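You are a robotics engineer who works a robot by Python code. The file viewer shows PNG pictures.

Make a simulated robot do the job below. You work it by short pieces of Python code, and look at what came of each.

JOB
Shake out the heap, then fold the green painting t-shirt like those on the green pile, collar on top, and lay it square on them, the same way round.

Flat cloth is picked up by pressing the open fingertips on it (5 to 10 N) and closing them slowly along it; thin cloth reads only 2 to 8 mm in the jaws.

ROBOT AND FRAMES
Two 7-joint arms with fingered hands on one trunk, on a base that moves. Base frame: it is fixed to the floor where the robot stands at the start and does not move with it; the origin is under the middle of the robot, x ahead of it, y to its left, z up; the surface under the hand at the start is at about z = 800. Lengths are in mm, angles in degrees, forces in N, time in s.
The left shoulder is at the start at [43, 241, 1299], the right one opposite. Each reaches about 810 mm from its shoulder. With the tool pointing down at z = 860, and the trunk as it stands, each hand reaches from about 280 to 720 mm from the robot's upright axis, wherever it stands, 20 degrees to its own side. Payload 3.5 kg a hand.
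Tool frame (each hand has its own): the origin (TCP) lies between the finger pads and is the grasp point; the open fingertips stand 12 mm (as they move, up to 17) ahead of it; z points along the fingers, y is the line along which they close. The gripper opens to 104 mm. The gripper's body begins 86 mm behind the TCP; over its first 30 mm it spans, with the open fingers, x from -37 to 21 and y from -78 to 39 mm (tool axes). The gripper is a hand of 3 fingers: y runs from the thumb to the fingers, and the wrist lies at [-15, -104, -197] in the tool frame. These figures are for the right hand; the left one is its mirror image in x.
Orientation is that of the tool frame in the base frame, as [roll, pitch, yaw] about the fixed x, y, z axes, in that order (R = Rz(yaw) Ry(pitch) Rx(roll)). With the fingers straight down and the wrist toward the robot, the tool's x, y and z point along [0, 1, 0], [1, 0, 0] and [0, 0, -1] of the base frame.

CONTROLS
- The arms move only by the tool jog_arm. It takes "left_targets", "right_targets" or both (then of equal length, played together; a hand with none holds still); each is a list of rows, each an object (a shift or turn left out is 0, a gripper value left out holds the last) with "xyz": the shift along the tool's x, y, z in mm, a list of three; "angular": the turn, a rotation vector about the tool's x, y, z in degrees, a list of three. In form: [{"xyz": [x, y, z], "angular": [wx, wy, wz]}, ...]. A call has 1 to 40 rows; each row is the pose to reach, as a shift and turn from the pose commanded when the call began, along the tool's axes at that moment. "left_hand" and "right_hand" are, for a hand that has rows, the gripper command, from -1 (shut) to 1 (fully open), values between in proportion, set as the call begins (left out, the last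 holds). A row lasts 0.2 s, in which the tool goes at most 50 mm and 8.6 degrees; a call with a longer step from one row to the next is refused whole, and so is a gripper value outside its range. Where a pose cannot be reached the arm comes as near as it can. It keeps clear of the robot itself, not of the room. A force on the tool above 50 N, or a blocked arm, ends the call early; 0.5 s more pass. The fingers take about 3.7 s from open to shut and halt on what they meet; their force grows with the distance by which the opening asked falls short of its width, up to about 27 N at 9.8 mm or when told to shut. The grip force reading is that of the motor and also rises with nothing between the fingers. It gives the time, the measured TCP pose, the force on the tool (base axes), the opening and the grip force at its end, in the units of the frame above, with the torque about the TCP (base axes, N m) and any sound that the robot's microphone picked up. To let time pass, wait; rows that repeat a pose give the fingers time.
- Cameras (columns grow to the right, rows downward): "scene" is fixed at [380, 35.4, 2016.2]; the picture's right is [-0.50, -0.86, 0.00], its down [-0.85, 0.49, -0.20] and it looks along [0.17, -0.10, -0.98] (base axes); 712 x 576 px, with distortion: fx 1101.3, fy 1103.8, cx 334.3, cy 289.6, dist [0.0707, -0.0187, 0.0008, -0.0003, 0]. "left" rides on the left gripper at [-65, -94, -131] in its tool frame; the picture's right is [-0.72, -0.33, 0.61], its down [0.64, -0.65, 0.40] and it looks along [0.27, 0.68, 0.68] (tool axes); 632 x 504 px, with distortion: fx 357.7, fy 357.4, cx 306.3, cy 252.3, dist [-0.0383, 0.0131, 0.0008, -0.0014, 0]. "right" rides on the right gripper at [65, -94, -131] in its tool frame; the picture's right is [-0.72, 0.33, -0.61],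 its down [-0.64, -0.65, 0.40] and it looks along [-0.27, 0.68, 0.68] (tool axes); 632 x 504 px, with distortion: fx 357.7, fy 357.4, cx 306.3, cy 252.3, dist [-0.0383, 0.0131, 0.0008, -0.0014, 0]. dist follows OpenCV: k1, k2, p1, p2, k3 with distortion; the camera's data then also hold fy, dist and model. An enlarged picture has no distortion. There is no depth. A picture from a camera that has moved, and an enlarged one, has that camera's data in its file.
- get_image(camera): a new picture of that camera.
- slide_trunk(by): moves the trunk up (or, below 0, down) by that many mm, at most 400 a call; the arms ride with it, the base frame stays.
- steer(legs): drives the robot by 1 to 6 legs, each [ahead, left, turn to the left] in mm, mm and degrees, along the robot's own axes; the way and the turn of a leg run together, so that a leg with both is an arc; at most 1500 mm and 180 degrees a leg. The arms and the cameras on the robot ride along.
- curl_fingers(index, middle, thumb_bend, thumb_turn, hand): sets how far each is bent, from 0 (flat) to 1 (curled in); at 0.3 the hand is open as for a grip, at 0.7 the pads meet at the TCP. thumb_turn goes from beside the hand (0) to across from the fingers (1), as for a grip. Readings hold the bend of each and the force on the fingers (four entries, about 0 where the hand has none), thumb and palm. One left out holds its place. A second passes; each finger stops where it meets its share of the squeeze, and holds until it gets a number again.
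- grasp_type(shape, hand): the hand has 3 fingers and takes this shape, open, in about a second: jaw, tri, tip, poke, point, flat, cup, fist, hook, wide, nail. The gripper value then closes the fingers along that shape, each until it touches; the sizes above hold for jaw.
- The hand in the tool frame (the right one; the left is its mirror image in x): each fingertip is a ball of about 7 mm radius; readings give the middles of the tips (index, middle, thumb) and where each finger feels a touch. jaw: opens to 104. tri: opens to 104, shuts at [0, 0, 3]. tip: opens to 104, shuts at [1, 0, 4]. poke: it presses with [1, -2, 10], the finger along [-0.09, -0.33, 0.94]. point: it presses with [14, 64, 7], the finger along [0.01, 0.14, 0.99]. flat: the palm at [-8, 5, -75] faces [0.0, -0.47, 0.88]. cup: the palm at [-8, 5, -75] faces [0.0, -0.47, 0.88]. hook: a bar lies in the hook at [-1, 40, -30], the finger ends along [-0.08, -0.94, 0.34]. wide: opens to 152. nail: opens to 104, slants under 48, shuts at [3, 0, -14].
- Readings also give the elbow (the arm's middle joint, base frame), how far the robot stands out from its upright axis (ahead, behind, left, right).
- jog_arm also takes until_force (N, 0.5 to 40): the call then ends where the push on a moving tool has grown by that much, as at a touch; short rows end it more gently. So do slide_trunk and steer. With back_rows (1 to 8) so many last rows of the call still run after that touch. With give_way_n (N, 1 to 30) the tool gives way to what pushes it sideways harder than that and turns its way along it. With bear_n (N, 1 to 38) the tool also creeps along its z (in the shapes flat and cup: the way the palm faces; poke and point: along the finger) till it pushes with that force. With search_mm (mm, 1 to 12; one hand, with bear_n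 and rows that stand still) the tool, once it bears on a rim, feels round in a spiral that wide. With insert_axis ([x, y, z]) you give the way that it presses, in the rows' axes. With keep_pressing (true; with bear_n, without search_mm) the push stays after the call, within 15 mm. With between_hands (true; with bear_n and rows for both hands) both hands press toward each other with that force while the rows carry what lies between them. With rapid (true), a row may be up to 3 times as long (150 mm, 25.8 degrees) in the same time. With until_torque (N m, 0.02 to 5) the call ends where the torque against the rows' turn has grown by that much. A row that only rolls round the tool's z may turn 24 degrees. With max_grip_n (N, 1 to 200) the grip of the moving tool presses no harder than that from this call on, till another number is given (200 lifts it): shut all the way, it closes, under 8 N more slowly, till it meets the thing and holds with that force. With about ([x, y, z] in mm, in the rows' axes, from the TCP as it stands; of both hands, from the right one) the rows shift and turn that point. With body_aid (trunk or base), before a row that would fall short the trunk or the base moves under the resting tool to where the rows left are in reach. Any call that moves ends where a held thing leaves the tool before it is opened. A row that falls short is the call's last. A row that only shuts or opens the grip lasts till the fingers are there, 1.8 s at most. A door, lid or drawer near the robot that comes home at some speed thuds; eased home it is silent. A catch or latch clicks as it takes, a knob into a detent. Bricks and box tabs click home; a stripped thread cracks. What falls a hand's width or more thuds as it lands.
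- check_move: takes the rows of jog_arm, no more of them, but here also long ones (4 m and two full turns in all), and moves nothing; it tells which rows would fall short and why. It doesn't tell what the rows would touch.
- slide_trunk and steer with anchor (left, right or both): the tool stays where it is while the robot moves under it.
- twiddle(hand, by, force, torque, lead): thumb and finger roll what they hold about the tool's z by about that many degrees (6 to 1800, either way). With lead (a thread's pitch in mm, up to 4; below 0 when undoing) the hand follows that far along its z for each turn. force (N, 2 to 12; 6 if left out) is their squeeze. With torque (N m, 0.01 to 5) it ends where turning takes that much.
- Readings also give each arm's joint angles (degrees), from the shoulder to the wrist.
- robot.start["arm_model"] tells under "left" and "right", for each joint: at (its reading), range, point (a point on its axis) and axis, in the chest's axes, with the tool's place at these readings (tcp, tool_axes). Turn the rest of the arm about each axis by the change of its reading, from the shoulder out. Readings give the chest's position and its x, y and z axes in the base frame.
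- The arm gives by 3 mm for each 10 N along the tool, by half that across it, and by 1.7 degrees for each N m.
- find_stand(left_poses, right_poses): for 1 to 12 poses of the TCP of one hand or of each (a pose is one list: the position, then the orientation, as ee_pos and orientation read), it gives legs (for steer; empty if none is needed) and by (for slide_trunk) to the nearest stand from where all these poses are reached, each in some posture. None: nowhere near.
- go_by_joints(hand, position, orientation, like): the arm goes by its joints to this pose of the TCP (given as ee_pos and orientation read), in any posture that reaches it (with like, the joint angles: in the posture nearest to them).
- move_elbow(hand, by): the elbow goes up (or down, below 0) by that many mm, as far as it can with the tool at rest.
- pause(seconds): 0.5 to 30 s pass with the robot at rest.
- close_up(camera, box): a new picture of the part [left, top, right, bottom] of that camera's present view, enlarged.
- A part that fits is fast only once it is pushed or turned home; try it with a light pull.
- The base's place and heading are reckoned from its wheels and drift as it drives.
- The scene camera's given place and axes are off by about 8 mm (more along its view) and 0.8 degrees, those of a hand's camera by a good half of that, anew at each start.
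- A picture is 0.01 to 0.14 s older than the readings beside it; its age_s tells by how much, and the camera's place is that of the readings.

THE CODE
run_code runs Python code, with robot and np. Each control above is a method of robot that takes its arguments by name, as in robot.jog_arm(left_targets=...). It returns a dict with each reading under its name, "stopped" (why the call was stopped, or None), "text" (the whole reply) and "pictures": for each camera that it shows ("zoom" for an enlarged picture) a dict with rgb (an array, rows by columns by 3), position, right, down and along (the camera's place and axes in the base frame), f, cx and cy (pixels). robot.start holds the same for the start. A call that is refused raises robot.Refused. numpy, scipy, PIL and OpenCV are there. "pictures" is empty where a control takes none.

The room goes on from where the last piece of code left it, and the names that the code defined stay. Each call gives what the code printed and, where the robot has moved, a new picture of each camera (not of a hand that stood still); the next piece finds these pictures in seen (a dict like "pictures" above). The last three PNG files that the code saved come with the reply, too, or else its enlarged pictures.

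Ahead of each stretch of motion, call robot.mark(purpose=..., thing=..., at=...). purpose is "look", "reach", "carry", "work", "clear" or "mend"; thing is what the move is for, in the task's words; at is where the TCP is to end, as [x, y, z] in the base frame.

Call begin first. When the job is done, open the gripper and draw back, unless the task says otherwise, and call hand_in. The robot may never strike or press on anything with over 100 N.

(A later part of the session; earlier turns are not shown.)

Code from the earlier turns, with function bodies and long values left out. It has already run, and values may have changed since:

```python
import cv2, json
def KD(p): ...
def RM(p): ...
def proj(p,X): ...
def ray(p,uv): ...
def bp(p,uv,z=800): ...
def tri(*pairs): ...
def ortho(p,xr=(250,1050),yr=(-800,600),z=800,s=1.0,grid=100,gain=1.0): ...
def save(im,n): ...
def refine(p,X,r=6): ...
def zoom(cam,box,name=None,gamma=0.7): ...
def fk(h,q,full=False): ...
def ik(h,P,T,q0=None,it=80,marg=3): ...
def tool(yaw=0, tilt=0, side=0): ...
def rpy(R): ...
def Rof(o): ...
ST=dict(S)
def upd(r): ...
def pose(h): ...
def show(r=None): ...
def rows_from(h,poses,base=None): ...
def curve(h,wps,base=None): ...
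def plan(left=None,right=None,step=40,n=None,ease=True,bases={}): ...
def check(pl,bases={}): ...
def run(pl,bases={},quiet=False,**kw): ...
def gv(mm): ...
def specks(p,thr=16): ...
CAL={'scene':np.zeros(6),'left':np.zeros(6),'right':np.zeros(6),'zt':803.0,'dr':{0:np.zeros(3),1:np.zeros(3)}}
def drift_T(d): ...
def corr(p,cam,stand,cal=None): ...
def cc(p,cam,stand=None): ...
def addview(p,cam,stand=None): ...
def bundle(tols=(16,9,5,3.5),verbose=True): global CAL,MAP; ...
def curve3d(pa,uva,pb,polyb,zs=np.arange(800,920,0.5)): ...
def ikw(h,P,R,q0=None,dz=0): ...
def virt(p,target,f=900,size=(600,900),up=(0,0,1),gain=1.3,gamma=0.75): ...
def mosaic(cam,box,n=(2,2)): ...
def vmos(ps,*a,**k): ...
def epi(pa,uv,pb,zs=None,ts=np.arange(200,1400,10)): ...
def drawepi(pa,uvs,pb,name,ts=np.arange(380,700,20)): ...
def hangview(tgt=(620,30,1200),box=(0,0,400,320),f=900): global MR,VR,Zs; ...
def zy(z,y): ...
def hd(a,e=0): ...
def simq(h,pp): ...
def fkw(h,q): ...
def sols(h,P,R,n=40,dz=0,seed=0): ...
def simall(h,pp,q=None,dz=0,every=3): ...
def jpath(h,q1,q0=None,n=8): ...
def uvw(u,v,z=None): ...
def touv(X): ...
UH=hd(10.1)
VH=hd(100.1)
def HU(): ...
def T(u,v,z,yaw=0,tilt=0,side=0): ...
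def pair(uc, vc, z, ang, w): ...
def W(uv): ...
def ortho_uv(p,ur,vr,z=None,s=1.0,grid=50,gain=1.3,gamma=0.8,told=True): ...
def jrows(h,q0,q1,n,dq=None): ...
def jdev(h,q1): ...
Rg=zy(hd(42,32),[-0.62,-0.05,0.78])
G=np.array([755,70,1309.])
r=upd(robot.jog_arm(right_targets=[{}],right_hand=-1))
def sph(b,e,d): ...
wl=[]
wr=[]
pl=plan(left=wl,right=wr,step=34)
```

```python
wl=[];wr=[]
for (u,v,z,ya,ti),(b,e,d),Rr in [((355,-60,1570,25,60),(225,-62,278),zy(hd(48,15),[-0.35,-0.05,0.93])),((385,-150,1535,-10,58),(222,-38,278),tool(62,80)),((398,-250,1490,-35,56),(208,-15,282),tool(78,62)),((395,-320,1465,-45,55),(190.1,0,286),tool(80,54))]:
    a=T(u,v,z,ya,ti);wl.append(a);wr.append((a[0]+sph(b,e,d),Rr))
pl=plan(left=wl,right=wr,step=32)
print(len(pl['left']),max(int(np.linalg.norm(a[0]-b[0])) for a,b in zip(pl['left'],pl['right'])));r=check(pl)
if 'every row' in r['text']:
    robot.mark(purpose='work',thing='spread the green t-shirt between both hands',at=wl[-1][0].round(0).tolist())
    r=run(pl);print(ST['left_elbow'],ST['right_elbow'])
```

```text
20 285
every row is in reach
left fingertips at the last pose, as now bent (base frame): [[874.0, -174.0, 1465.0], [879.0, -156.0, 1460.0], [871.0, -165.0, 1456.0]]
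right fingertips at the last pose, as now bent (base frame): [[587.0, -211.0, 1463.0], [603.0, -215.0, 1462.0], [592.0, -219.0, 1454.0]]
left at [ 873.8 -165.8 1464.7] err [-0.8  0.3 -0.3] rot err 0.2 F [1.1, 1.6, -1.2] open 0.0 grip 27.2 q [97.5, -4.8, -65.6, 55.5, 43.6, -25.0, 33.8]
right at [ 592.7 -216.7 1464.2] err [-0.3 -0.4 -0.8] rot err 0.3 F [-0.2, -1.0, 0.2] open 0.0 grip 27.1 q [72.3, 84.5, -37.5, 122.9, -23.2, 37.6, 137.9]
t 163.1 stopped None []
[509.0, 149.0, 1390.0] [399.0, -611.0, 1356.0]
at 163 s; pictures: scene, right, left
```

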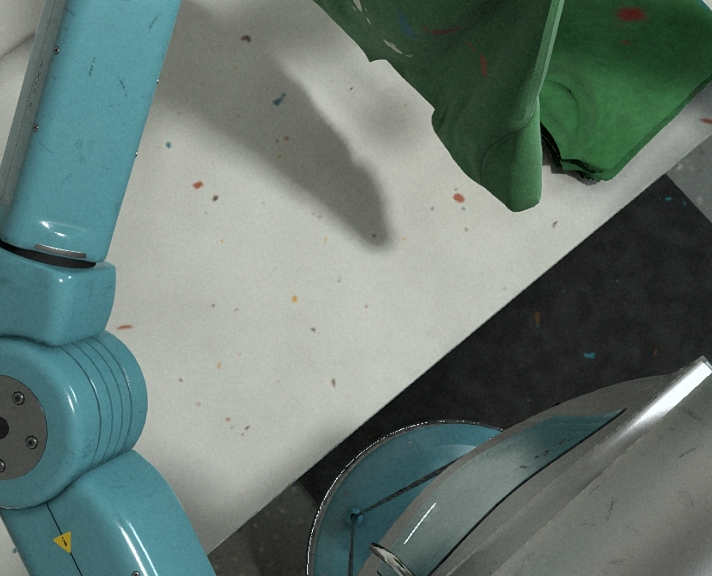

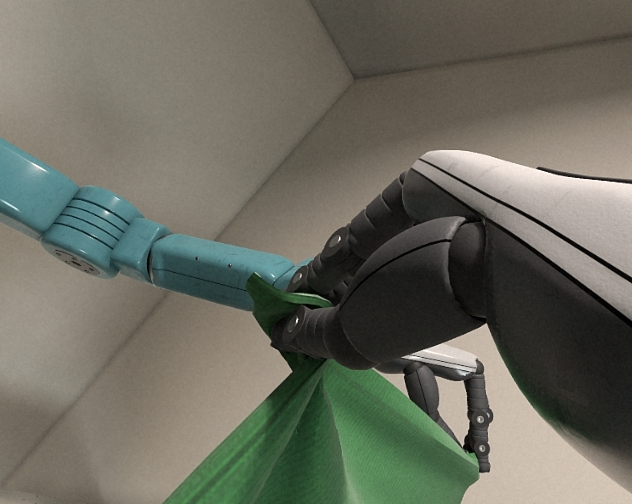

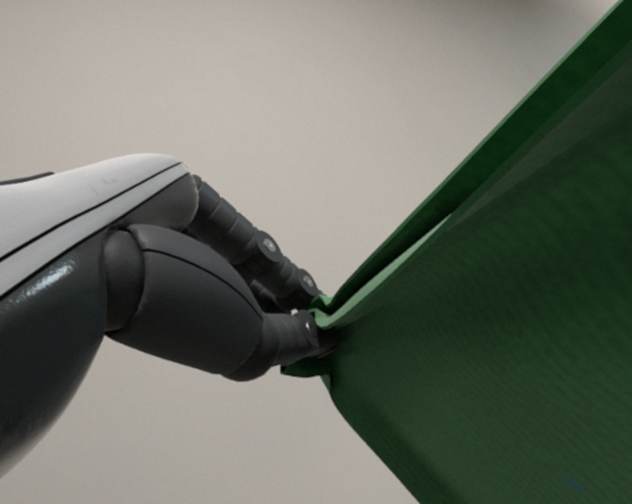

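```python
robot.mark(purpose='work',thing='shake out the green t-shirt',at=ST['left_ee_pos'])
offs=[(55,-70),(0,0),(55,-70),(0,0),(55,-70),(0,0),(0,0),(0,0)]
pl={h:[(pose(h)[0]+VH*a+[0,0,b]-(3*UH if h=='right' else 0),pose(h)[1]) for a,b in offs] for h in('left','right')}
r=check(pl)
r=run(pl,rapid=True)
r=upd(robot.pause(seconds=2))
Zr=cc(zoom('right',[140,230,520,504],'c.png',0.6),'right');z1=cc(zoom('scene',[200,0,620,280],'a.png'),'scene')
```

```text
every row is in reach
left fingertips at the last pose, as now bent (base frame): [[874.0, -174.0, 1465.0], [879.0, -156.0, 1460.0], [871.0, -165.0, 1456.0]]
right fingertips at the last pose, as now bent (base frame): [[584.0, -212.0, 1462.0], [600.0, -216.0, 1462.0], [589.0, -220.0, 1454.0]]
left at [ 874.9 -164.7 1464.1] err [ 1.1  1.1 -0.6] rot err 0.4 F [0.6, 1.5, -1.7] open 0.0 grip 26.7 q [104.3, -2.9, -78.6, 54.8, 46.9, -19.8, 44.8]
right at [ 589.7 -216.8 1463.9] err [-0.   0.4 -0.3] rot err 0.1 F [-0.4, -0.7, 0.9] open 0.0 grip 27.3 q [70.3, 84.8, -34.9, 123.4, -23.1, 37.6, 138.4]
t 166.7 stopped None []
at 169 s; pictures: scene, right, c.png, a.png
```

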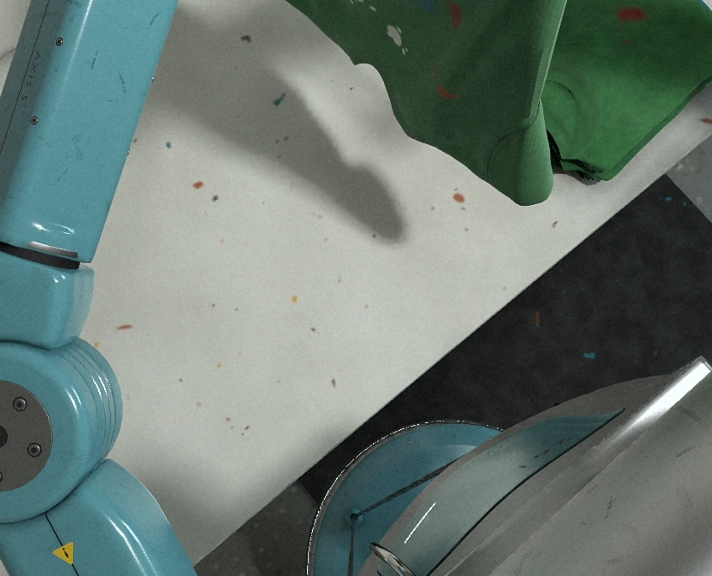

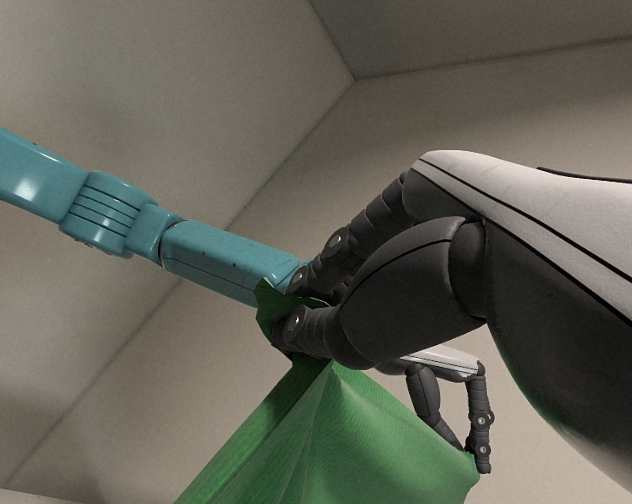

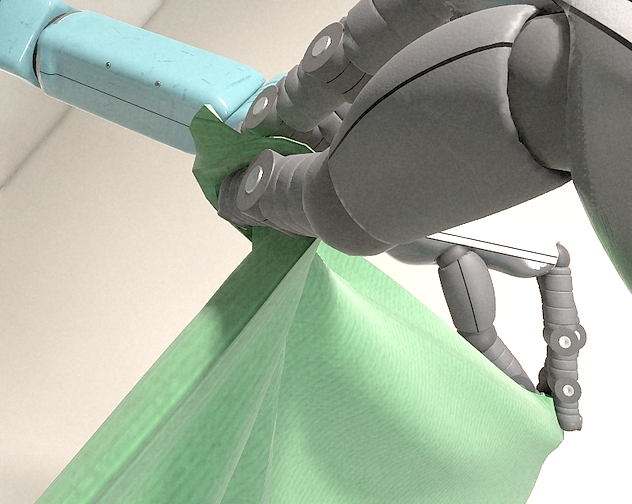

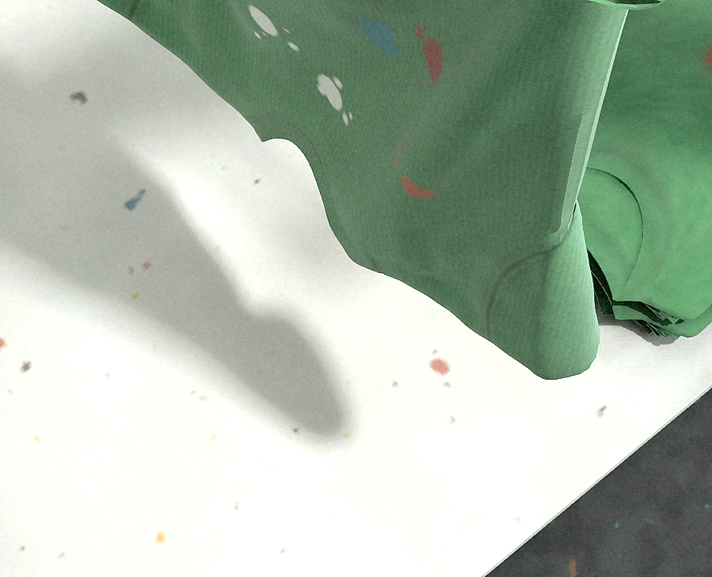

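```python
robot.mark(purpose='work',thing='lay the green t-shirt out flat, face down',at=uvw(395,185,822).round(0).tolist())
r=upd(robot.slide_trunk(by=-150));show()
wl=[T(395,-285,1272,-45,54),T(395,-195,1200,-44,51),T(395,-20,1030,-42,42),T(395,130,872,-38,28),T(395,185,824,-36,20)]
wr=[T(106,-283,1272,82,53),T(106,-192,1200,86,50),T(106,-17,1030,84,44),T(106,133,874,78,34),T(106,188,828,74,28)]
pl=plan(left=wl,right=wr,step=28)
print(len(pl['left']),max(int(np.linalg.norm(a[0]-b[0])) for a,b in zip(pl['left'],pl['right'])));r=check(pl)
for h in pl: print(h);simall(h,pl[h],every=4)
```

```text
left [873.3, -165.0, 1315.5] [125.3, 0.1, 55.3] F [1.0, 1.3, -1.8] open 0.0 grip 26.6 q [90.9, -8.6, -45.3, 67.4, 32.1, -39.8, 22.8] elb [543.0, 141.0, 1184.0]
right [588.9, -217.4, 1314.9] [125.7, 0.1, 169.8] F [-0.4, -0.9, 0.8] open 0.0 grip 27.2 q [57.1, 95.7, -18.5, 128.7, -7.1, 35.1, 126.8] elb [382.0, -617.0, 1233.0]
t 171.4 stopped None base [217.3, -94.4, 10.4] chest [263.4, -88.0, 1201.2] [-295.0, 459.0]
27 289
every row is in reach
left fingertips at the last pose, as now bent (base frame): [[783.0, 321.0, 820.0], [785.0, 340.0, 819.0], [776.0, 331.0, 817.0]]
right fingertips at the last pose, as now bent (base frame): [[491.0, 284.0, 824.0], [507.0, 281.0, 824.0], [496.0, 274.0, 818.0]]
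left
   0 [89, -7, -45, 69, 32, -40, 23] 0.2 [542, 147, 1177]
   4 [79, 5, -46, 85, 33, -41, 22] 0.0 [527, 209, 1119]
   8 [69, 20, -46, 95, 41, -38, 18] 0.0 [486, 282, 1079]
   12 [62, 34, -48, 98, 51, -31, 10] 0.1 [436, 339, 1063]
   16 [59, 45, -55, 94, 70, -20, -6] 0.2 [392, 380, 1070]
   20 [55, 49, -57, 85, 96, -20, -34] 0.2 [369, 392, 1065]
   24 [50, 47, -51, 69, 108, -29, -54] 0.1 [365, 383, 1048]
   26 [51, 45, -51, 61, 108, -33, -58] 0.5 [373, 378, 1047]
right
   0 [55, 92, -17, 128, -11, 37, 128] 0.3 [397, -615, 1220]
   4 [62, 70, -31, 130, -34, 39, 138] 0.1 [483, -576, 1152]
   8 [70, 58, -54, 135, -60, 26, 150] 0.2 [535, -529, 1130]
   12 [51, 34, -49, 132, -102, 38, 169] 0.4 [543, -435, 1021]
   16 [44, 19, -58, 121, -121, 39, 169] 0.1 [521, -363, 971]
   20 [38, 6, -64, 105, -136, 37, 169] 0.0 [489, -295, 944]
   24 [35, -11, -67, 80, -148, 32, 169] 0.0 [452, -214, 944]
   26 [33, -19, -67, 68, -153, 31, 169] 0.0 [433, -177, 955]
at 172 s; pictures: scene, right, left
```

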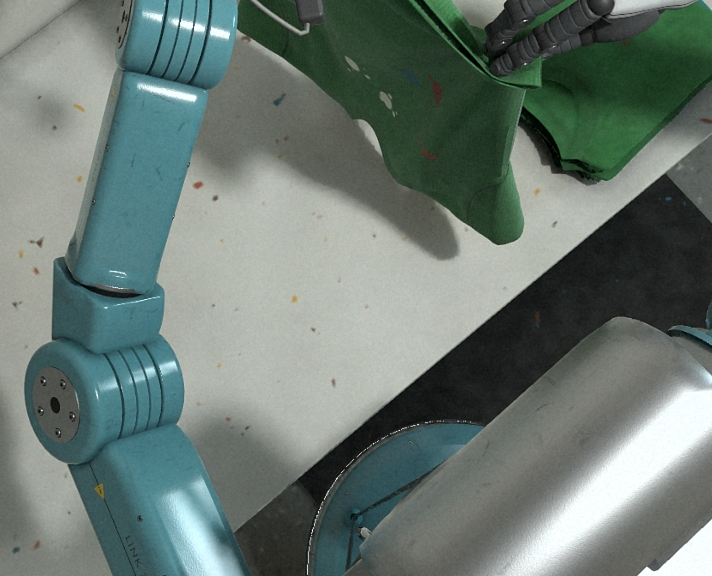

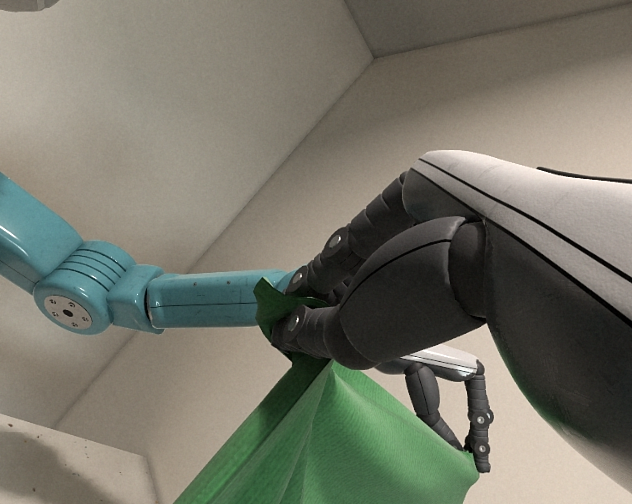

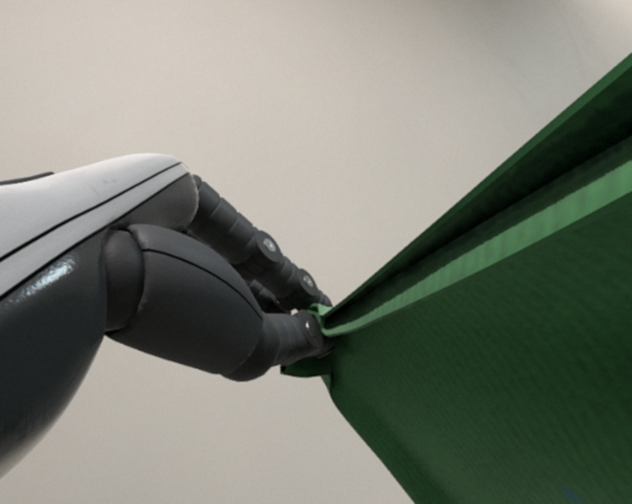

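```python
r=run(pl);print(ST['left_elbow'],ST['right_elbow'])
MS=mosaic('scene',[0,60,440,576],(2,2))
save(ortho_uv(MS,(-50,600),(-380,300),z=812,s=1.5),'o.png')
```

```text
left at [783.2 329.4 822.6] err [-0.4 -1.2 -1.4] rot err 0.4 F [0.7, 0.2, 0.3] open 0.0 grip 27.0 q [54.0, 47.0, -57.7, 61.7, 113.8, -29.6, -59.0]
right at [497.4 281.  826.3] err [-1.4 -0.5 -1.7] rot err 0.1 F [-0.4, -0.8, 0.5] open 0.0 grip 27.5 q [57.6, -15.5, -97.1, 68.4, 11.8, -21.6, 45.0]
t 181.2 stopped None []
[374.0, 384.0, 1055.0] [519.0, -176.0, 1013.0]
at 181 s; pictures: scene, right, left, o.png
```

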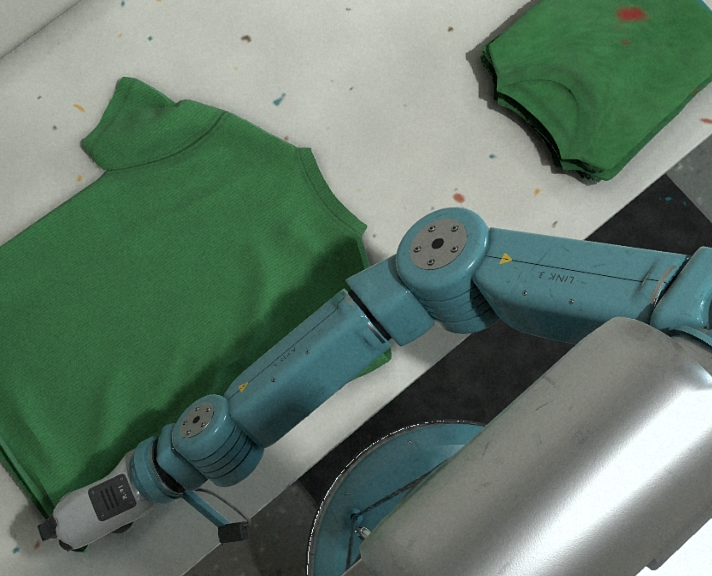

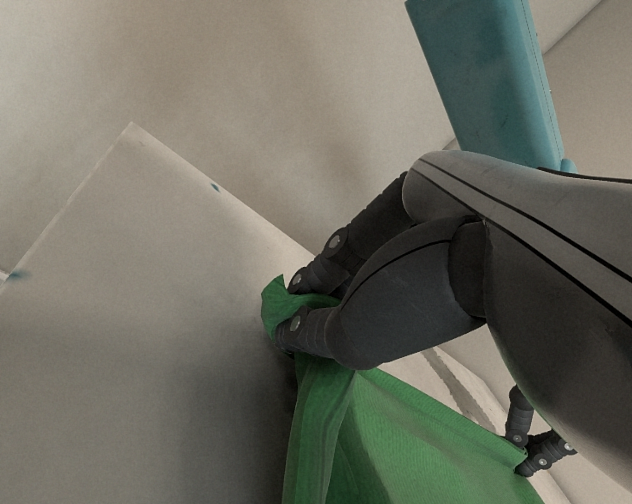

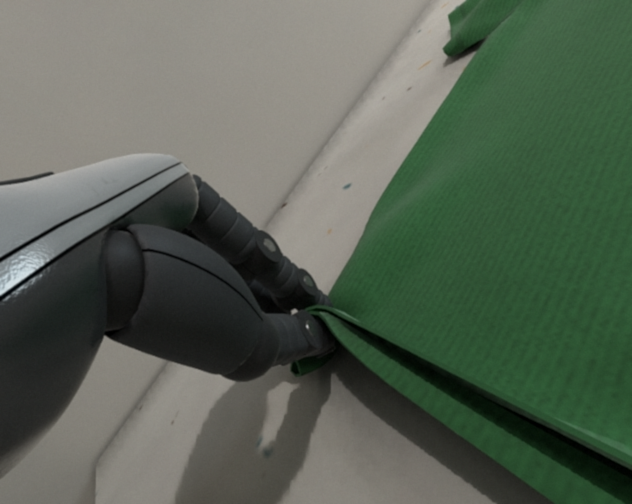

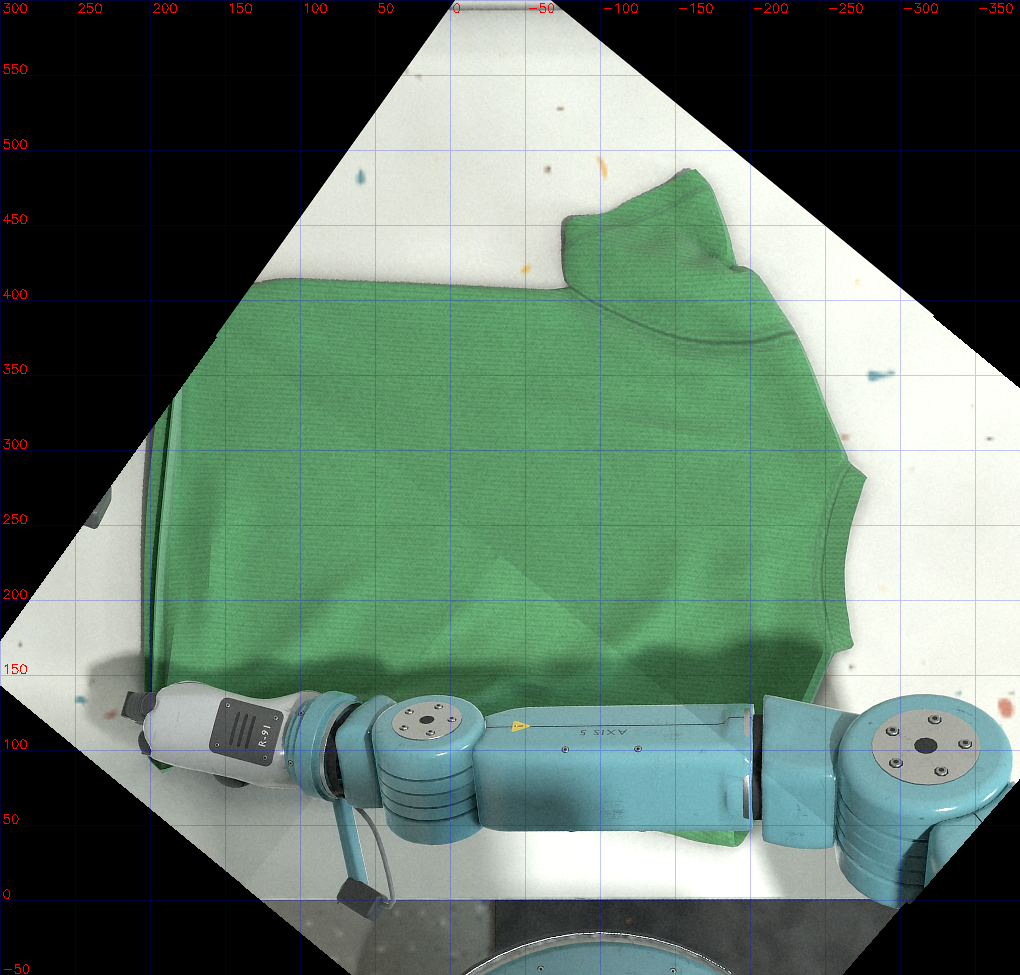

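```python
robot.mark(purpose='clear',thing='near hem corner of the green t-shirt',at=uvw(250,-150,960).round(0).tolist())
rel=[T(104,188,831,73,26),T(102,188,835,72,24),T(99,188,839,71,22),T(94,188,842,70,20),T(82,186,848,70,18),T(66,183,860,70,16)]
rest=plan(right=[T(80,140,915,66,12),T(150,0,960,50,8),T(260,-170,965,30,5)],step=40,bases={'right':rel[-1]})['right']
pl={'right':rel+rest}
r=check(pl)
if 'every row' in r['text']:
    r=run(pl,right_hand=gv(48));print(ST['right_elbow'])
    MS=mosaic('scene',[0,60,440,576],(2,2))
    save(ortho_uv(MS,(-50,600),(-380,300),z=812,s=1.5),'o.png')
```

```text
every row is in reach
right fingertips at the last pose, as now bent (base frame): [[711.0, -38.0, 962.0], [721.0, -50.0, 961.0], [709.0, -50.0, 961.0]]
right at [715.1 -43.6 965.3] err [ 0.4 -0.7  0.3] rot err 0.2 F [-0.1, -0.2, -0.2] open 47.6 grip 0.0 q [77.8, 32.0, -75.9, 114.7, 44.0, -72.3, 51.6]
t 185.4 stopped None []
[604.0, -409.0, 1112.0]
at 185 s; pictures: scene, right, o.png
```

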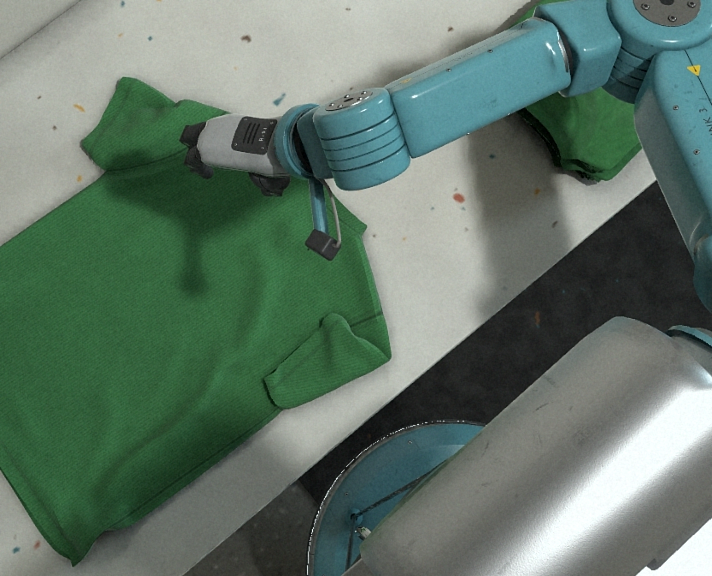

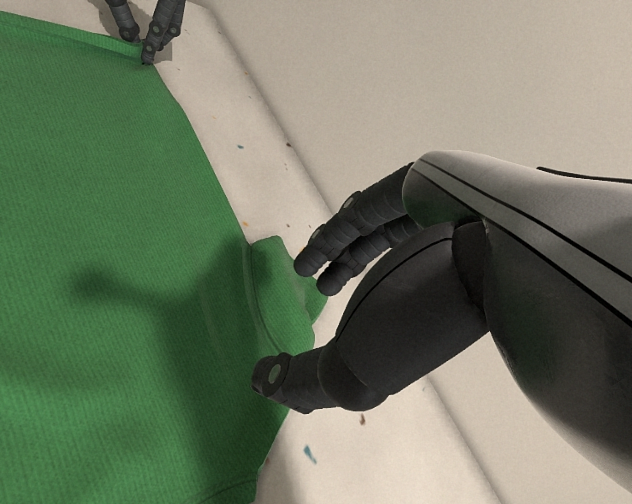

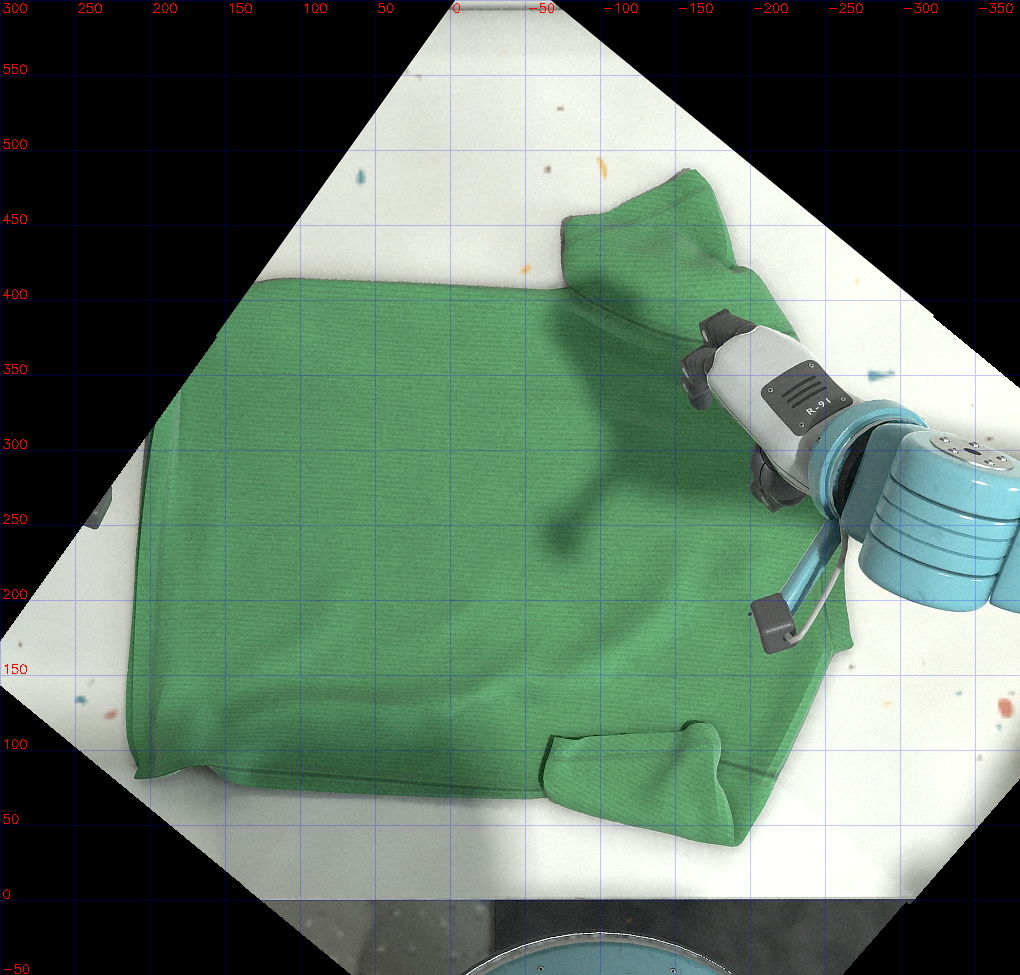

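```python
addview(seen['right'],'right');addview(seen['scene'],'scene')
addview(robot.get_image(camera='left')['pictures']['left'],'left')
bundle((8,4,3))
def P6(t): return t[0].round(1).tolist()+rpy(t[1])
Lp=[T(395,185,822,-36,20),T(302,190,828,-50,15),T(102,185,815,-20,0),T(205,180,830,-20,20)]
Rp=[T(452,-146,815,20,0),T(240,-135,830,20,25),T(95,-135,820,20,0),T(290,-140,830,20,0)]
r=robot.find_stand(left_poses=[P6(t) for t in Lp],right_poses=[P6(t) for t in Rp]);print(r['text'])
r=robot.find_stand(left_poses=[P6(t) for t in Lp[:2]],right_poses=[P6(t) for t in Rp[:2]]);print(r['text'])
r=robot.find_stand(left_poses=[P6(t) for t in Lp[2:]],right_poses=[P6(t) for t in Rp[2:]]);print(r['text'])
print(touv(pose('left')[0]))
```

```text
obs 359 pts 79 rms 0.26 [('s', 53), ('s', 46), ('l', 34), ('l', 33), ('r', 40), ('r', 37), ('l', 21), ('s', 32), ('s', 33), ('r', 8), ('s', 20), ('l', 2)]
{'scene': array([ 3.43, -1.05, -6.77, -0.35,  0.15,  0.74]), 'left': array([ 0.11, -0.59,  2.92,  0.02, -0.49,  0.3 ]), 'right': array([ 2.08,  1.43, -1.85,  0.11, -0.25, -0.08]), 'zt': np.float64(805.31), 'dr': {0: array([0., 0., 0.]), 1: array([-1.45, -0.01, -0.28]), 2: array([-0.97,  0.32, -0.45])}}
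legs: None
by: None
legs: [[150.0, 75.0, 0.0]]
by: 0.0
legs: []
by: 0.0
[395.34313242 181.66529851 822.5       ]
at 185 s; pictures: scene
```

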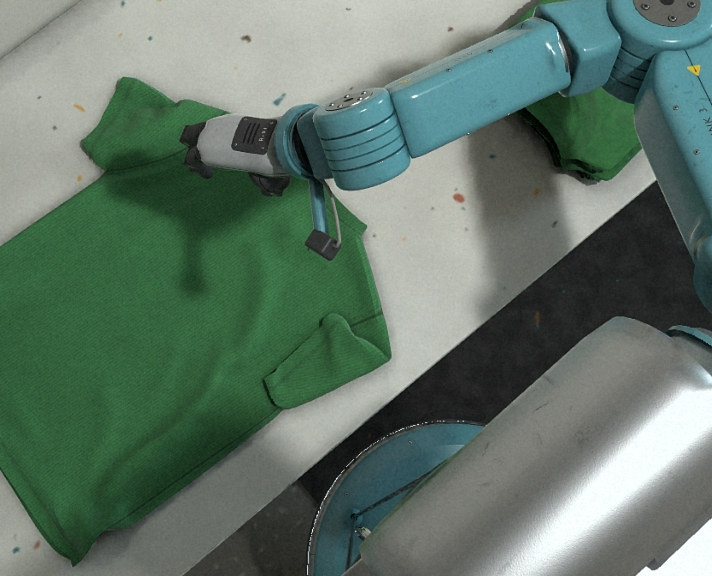

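```python
print(ST['chest axes'])
for u,v,ya in [(452,-146,20),(440,-146,20),(452,-146,0),(430,-146,10)]:
    c=robot.check_move(right_targets=rows_from('right',[T(u,v,900,ya,0),T(u,v,813,ya,0)]));print(u,v,ya,c['text'].split('\n')[0])
def shifted(t,du,dv): return (t[0]-UH*du-VH*dv,t[1])
for du,dv in [(0,100),(30,100),(40,150),(60,120)]:
    c=robot.check_move(right_targets=rows_from('right',[shifted(T(452,-146,900,20,0),du,dv),shifted(T(452,-146,813,20,0),du,dv)]));print(du,dv,c['text'].split('\n')[0])
```

```text
[[0.9752, 0.1774, -0.1321], [-0.1789, 0.9839, 0.0], [0.13, 0.0236, 0.9912]]
452 -146 20 right hand would fall short: row 2 (row 2: the arm is stretched; short by 24.0 mm and 0.0 degrees; the last pose is in reach with the trunk moved by -100.0 mm; with body_aid the robot looks for a place from which the rows are in reach)
440 -146 20 every row is in reach
452 -146 0 right hand would fall short: row 2 (row 2: the arm is stretched; short by 28.0 mm and 0.0 degrees; the last pose is in reach with the trunk moved by -100.0 mm; with body_aid the robot looks for a place from which the rows are in reach)
430 -146 10 every row is in reach
0 100 every row is in reach
30 100 every row is in reach
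40 150 every row is in reach
60 120 every row is in reach
at 185 s; pictures: scene
```

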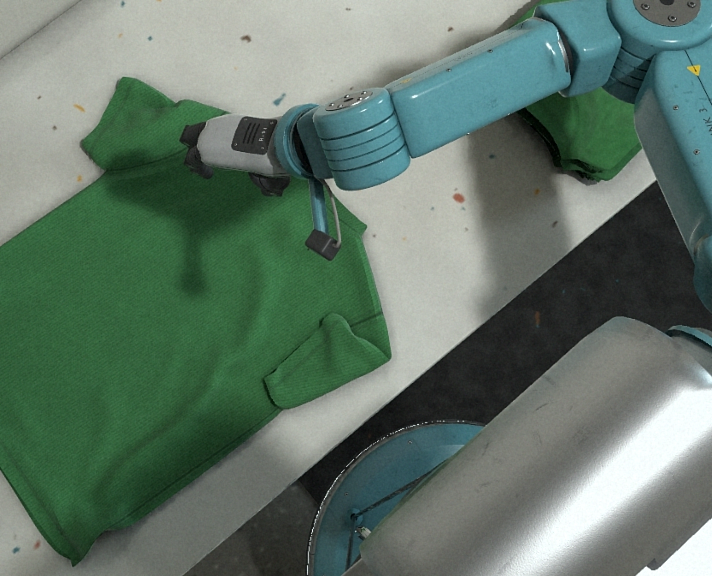

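```python
robot.mark(purpose='reach',thing='far sleeve of the green t-shirt',at=uvw(452,-146,815).round(0).tolist())
r=upd(robot.slide_trunk(by=-75,anchor='left'));show()
pl=plan(right=[T(400,-150,890,22,2),T(450,-146,858,20,0)],step=40)
r=check({'right':pl['right']+[T(452,-146,812,20,0)]})
if 'every row' in r['text']:
    r=run(pl,right_hand=gv(36));print(ST['right_elbow'],ST['right_fingertips'])
    Zr=cc(zoom('right',[120,200,420,480],'zr.png'),'right');Zs=cc(zoom('scene',[50,40,260,210],'zs.png'),'scene')
```

```text
left [782.7, 329.0, 822.4] [160.0, 0.1, 64.8] F [0.1, 0.7, -0.5] open 0.0 grip 26.9 q [64.6, 59.8, -64.2, 81.3, 104.6, -28.2, -37.3] elb [365.0, 426.0, 1026.0]
right [715.1, -43.1, 890.4] [175.1, -0.2, 130.5] F [-0.3, -0.2, 0.3] open 47.6 grip 0.0 q [62.2, 25.3, -54.6, 120.3, 35.1, -87.7, 39.7] elb [596.0, -382.0, 954.0]
t 187.1 stopped None base [217.4, -94.3, 10.4] chest [288.9, -83.4, 1124.8] [-220.0, 534.0]
every row is in reach
right fingertips at the last pose, as now bent (base frame): [[922.0, 38.0, 808.0], [931.0, 23.0, 808.0], [871.0, 1.0, 809.0]]
right at [896.   16.7 858.6] err [-0.6 -0.2  0.6] rot err 0.4 F [-0.9, -0.3, -0.3] open 36.8 grip 0.1 q [77.8, 1.7, -53.6, 56.0, 35.7, -68.4, 22.7]
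t 188.9 stopped None []
[627.0, -252.0, 1015.0] [[6.3, 24.2, 4.1], [-11.6, 24.6, 4.0], [0.4, -25.7, 3.2]]
at 189 s; pictures: scene, right, zr.png, zs.png
```

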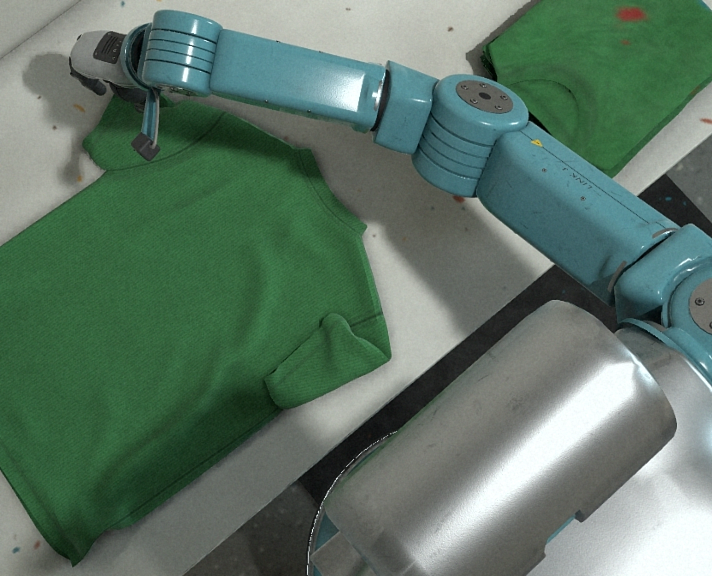

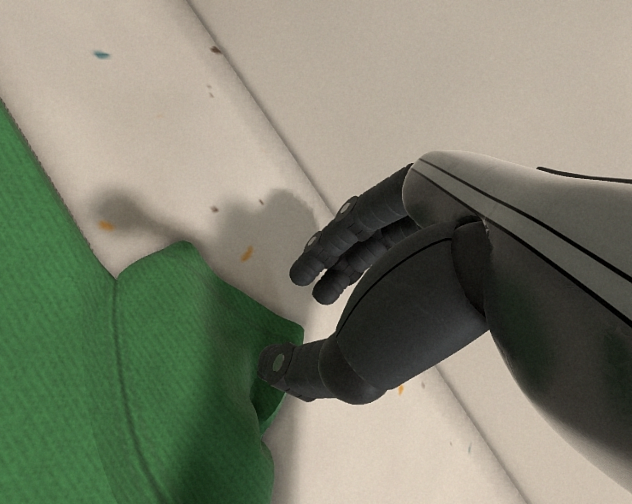

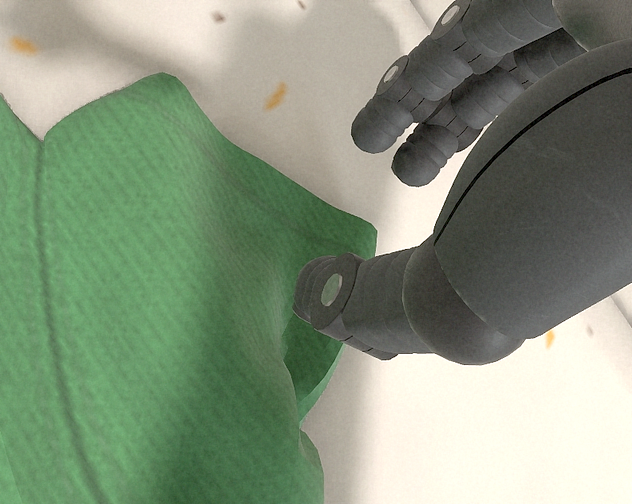

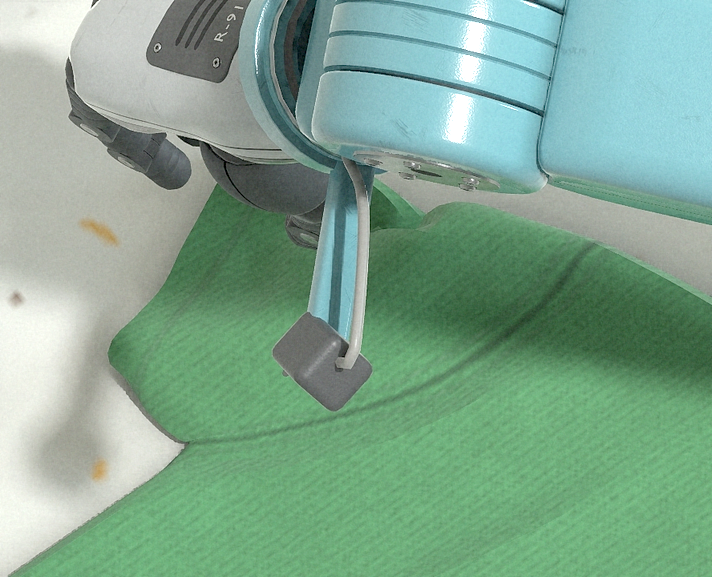

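```python
addview(seen['right'],'right');bundle((4,3),verbose=False);print(CAL['dr'],CAL['zt'])
def tips(h,t,half=None):
    ft=np.array(ST[h+'_fingertips'],float)
    if half is not None: ft[:2,1]=half;ft[2,1]=-half
    return t[0]+ft@t[1].T
def mark_uv(im,pts,ur,vr,s,col=(255,0,0),r=7):
    for p in pts: cv2.circle(im,(int((vr[1]-p[1])*s),int((ur[1]-p[0])*s)),int(r*s),col,1)
    return im
Zr=cc(zoom('right',[120,200,420,480]),'right');Zs=cc(zoom('scene',[50,40,260,210]),'scene')
print('cuff bottom',touv(tri((Zr,(165,73)),(Zs,(108,352)))[0]),'armpit',touv(tri((Zr,(44,140)),(Zs,(187,443)))[0]),'kink',touv(tri((Zr,(222,133)),(Zs,(163,285)))[0]))
g=T(455,-146,815,20,0);tp=touv(tips('right',g));print(tp.round(1))
ur,vr=(360,520),(-240,-40)
save(mark_uv(ortho_uv(Zr,ur,vr,z=812,s=4,grid=20),tp,ur,vr,4),'o1.png')
save(mark_uv(ortho_uv(MS,ur,vr,z=812,s=4,grid=20),tp,ur,vr,4),'o2.png')
```

```text
{0: array([0., 0., 0.]), 1: array([-1.43221343, -0.39273214, -0.2795657 ]), 2: array([-1.08821403,  0.1445485 , -0.45453617])} 804.9512244993439
cuff bottom [450.95886098 -79.46469419 815.7       ] armpit [411.58992021 -80.57216994 807.5       ] kink [ 456.67201618 -106.6714922   816.2       ]
[[ 475.6 -131.8  810.9]
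 [ 482.1 -148.5  811. ]
 [ 430.7 -154.4  811.8]]
at 189 s; pictures: o1.png, o2.png
```

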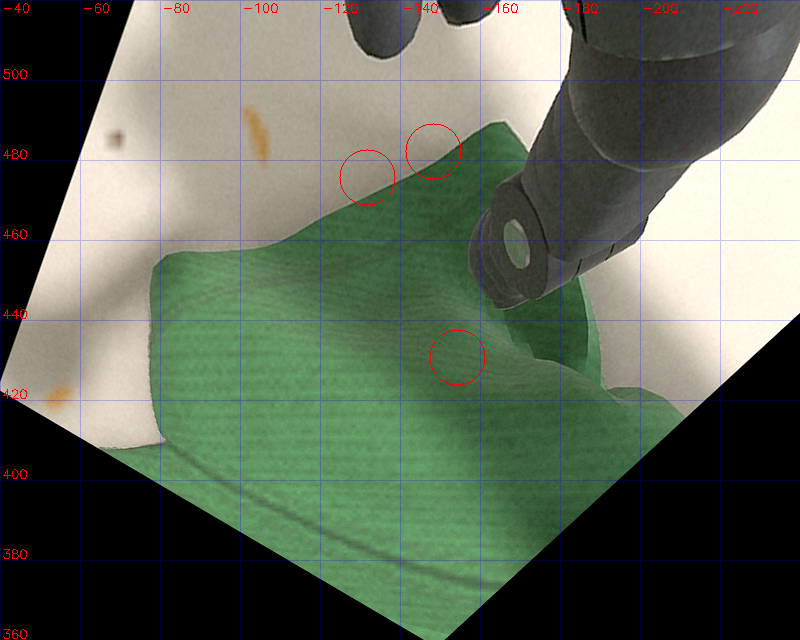

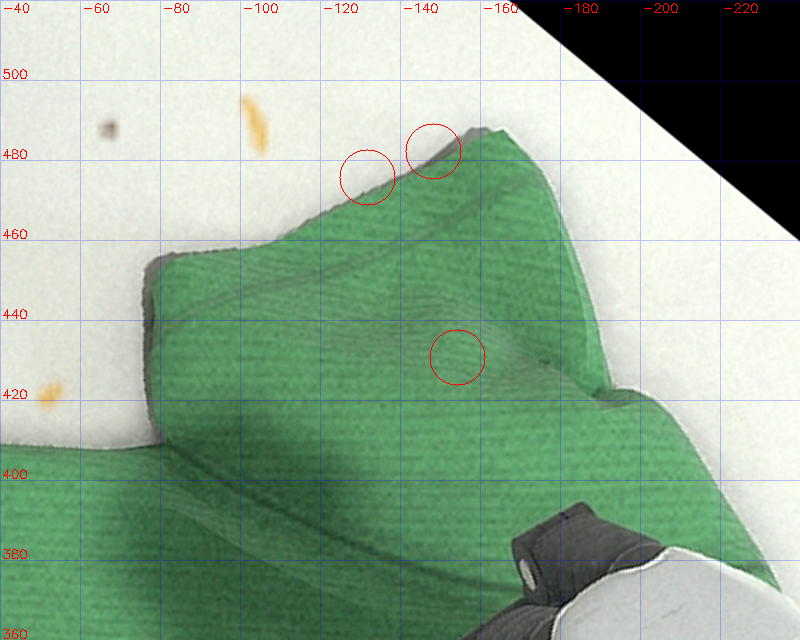

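```python
r=run(plan(right=[T(451,-144,822,20,0)],step=25))
f0=np.array(ST['right_ft_force'])
r=upd(robot.jog_arm(right_targets=[{}]*3,bear_n=6));print(ST['right_ee_pos'],ST['right_ft_force'],f0,ST['right_finger forces'],ST['right_fingertips'],r['stopped'],ST['time_s'])
Zr=cc(zoom('right',[170,220,420,440],'zr0.png'),'right')
r=upd(robot.jog_arm(right_targets=[{}]*9,right_hand=-1,bear_n=6));print(ST['right_ee_pos'],ST['right_ft_force'],ST['right_opening'],ST['right_finger_force'],ST['right_fingertips'],r['stopped'],ST['time_s'])
Zr=cc(zoom('right',[170,220,420,440],'zr.png'),'right')
```

```text
right at [898.1  18.8 821.2] err [ 0.7 -0.5 -0.8] rot err 0.2 F [-0.1, -0.4, 0.4] open 36.8 grip 0.2 q [74.9, 0.7, -54.2, 52.2, 34.0, -62.8, 22.0]
t 190.1 stopped None []
[898.1, 18.7, 814.2] [0.1, -0.1, 0.1] [-0.1 -0.4  0.4] [0.0, 0.0, 0.0, 0.0, 0.0, 0.0] [[6.3, 24.2, 4.1], [-11.6, 24.6, 4.0], [0.4, -25.7, 3.2]] None 191.1
[898.0, 19.9, 812.9] [-0.9, -0.6, 5.6] 0.0 27.1 [[6.1, 2.4, 3.9], [-7.4, 3.4, 4.2], [-0.3, -8.8, 3.9]] None 195.3
at 195 s; pictures: scene, right, zr0.png, zr.png
```

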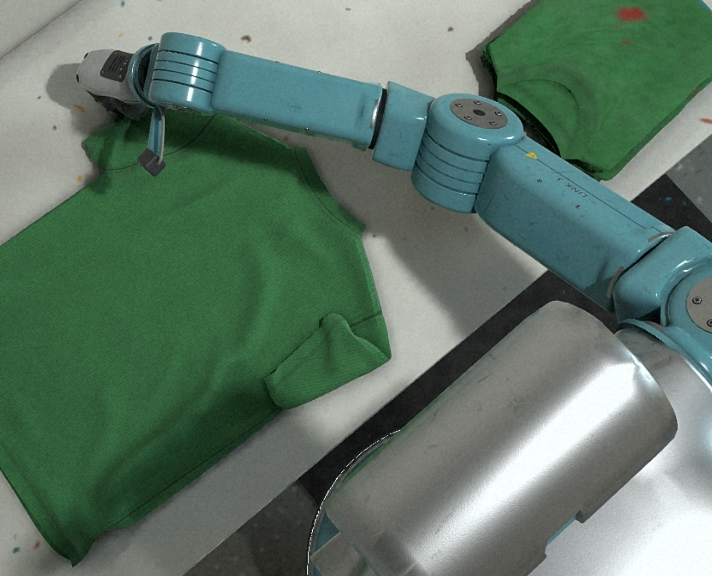

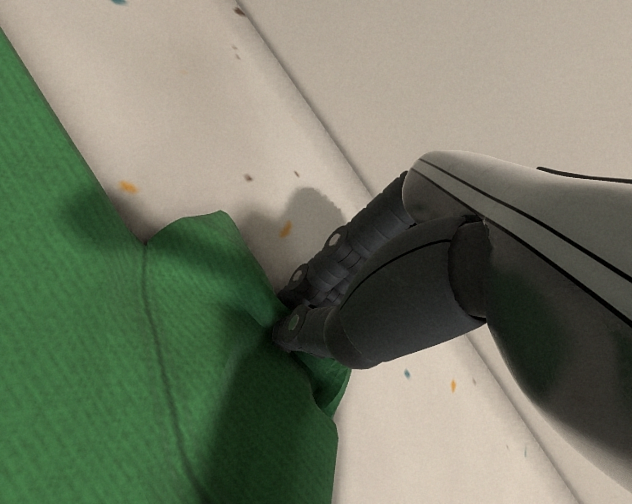

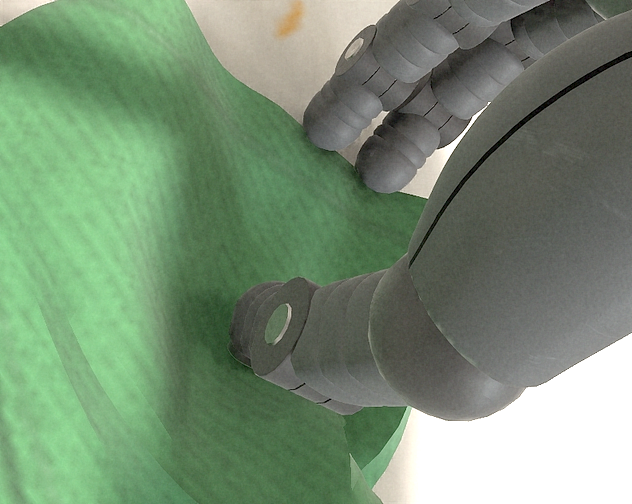

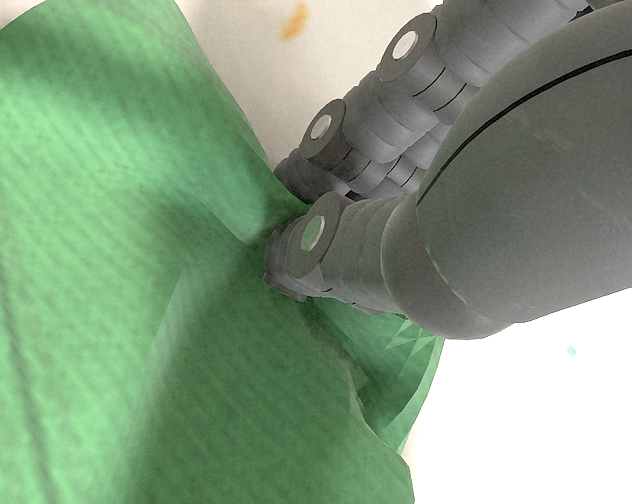

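```python
robot.mark(purpose='work',thing='fold the far side and sleeve of the green t-shirt over',at=uvw(245,-134,828).round(0).tolist())
r=run(plan(left=[T(388,182,832,-38,19)],right=[T(436,-144,858,20,0)],step=18))
Zr=cc(zoom('right',[130,220,420,480],'zr.png'),'right')
```

```text
left at [776.3 327.9 831.7] err [ 0.6 -0.3 -0.3] rot err 0.2 F [0.7, 0.3, -0.4] open 0.0 grip 27.1 q [65.6, 60.7, -63.7, 82.3, 105.1, -31.3, -38.1]
right at [882.4  15.1 853.7] err [-0.2 -1.4 -4.3] rot err 0.3 F [0.0, -0.4, -0.9] open 0.0 grip 27.3 q [75.1, 3.3, -53.1, 61.8, 34.0, -70.6, 24.8]
t 196.6 stopped None []
at 197 s; pictures: scene, right, left, zr.png
```

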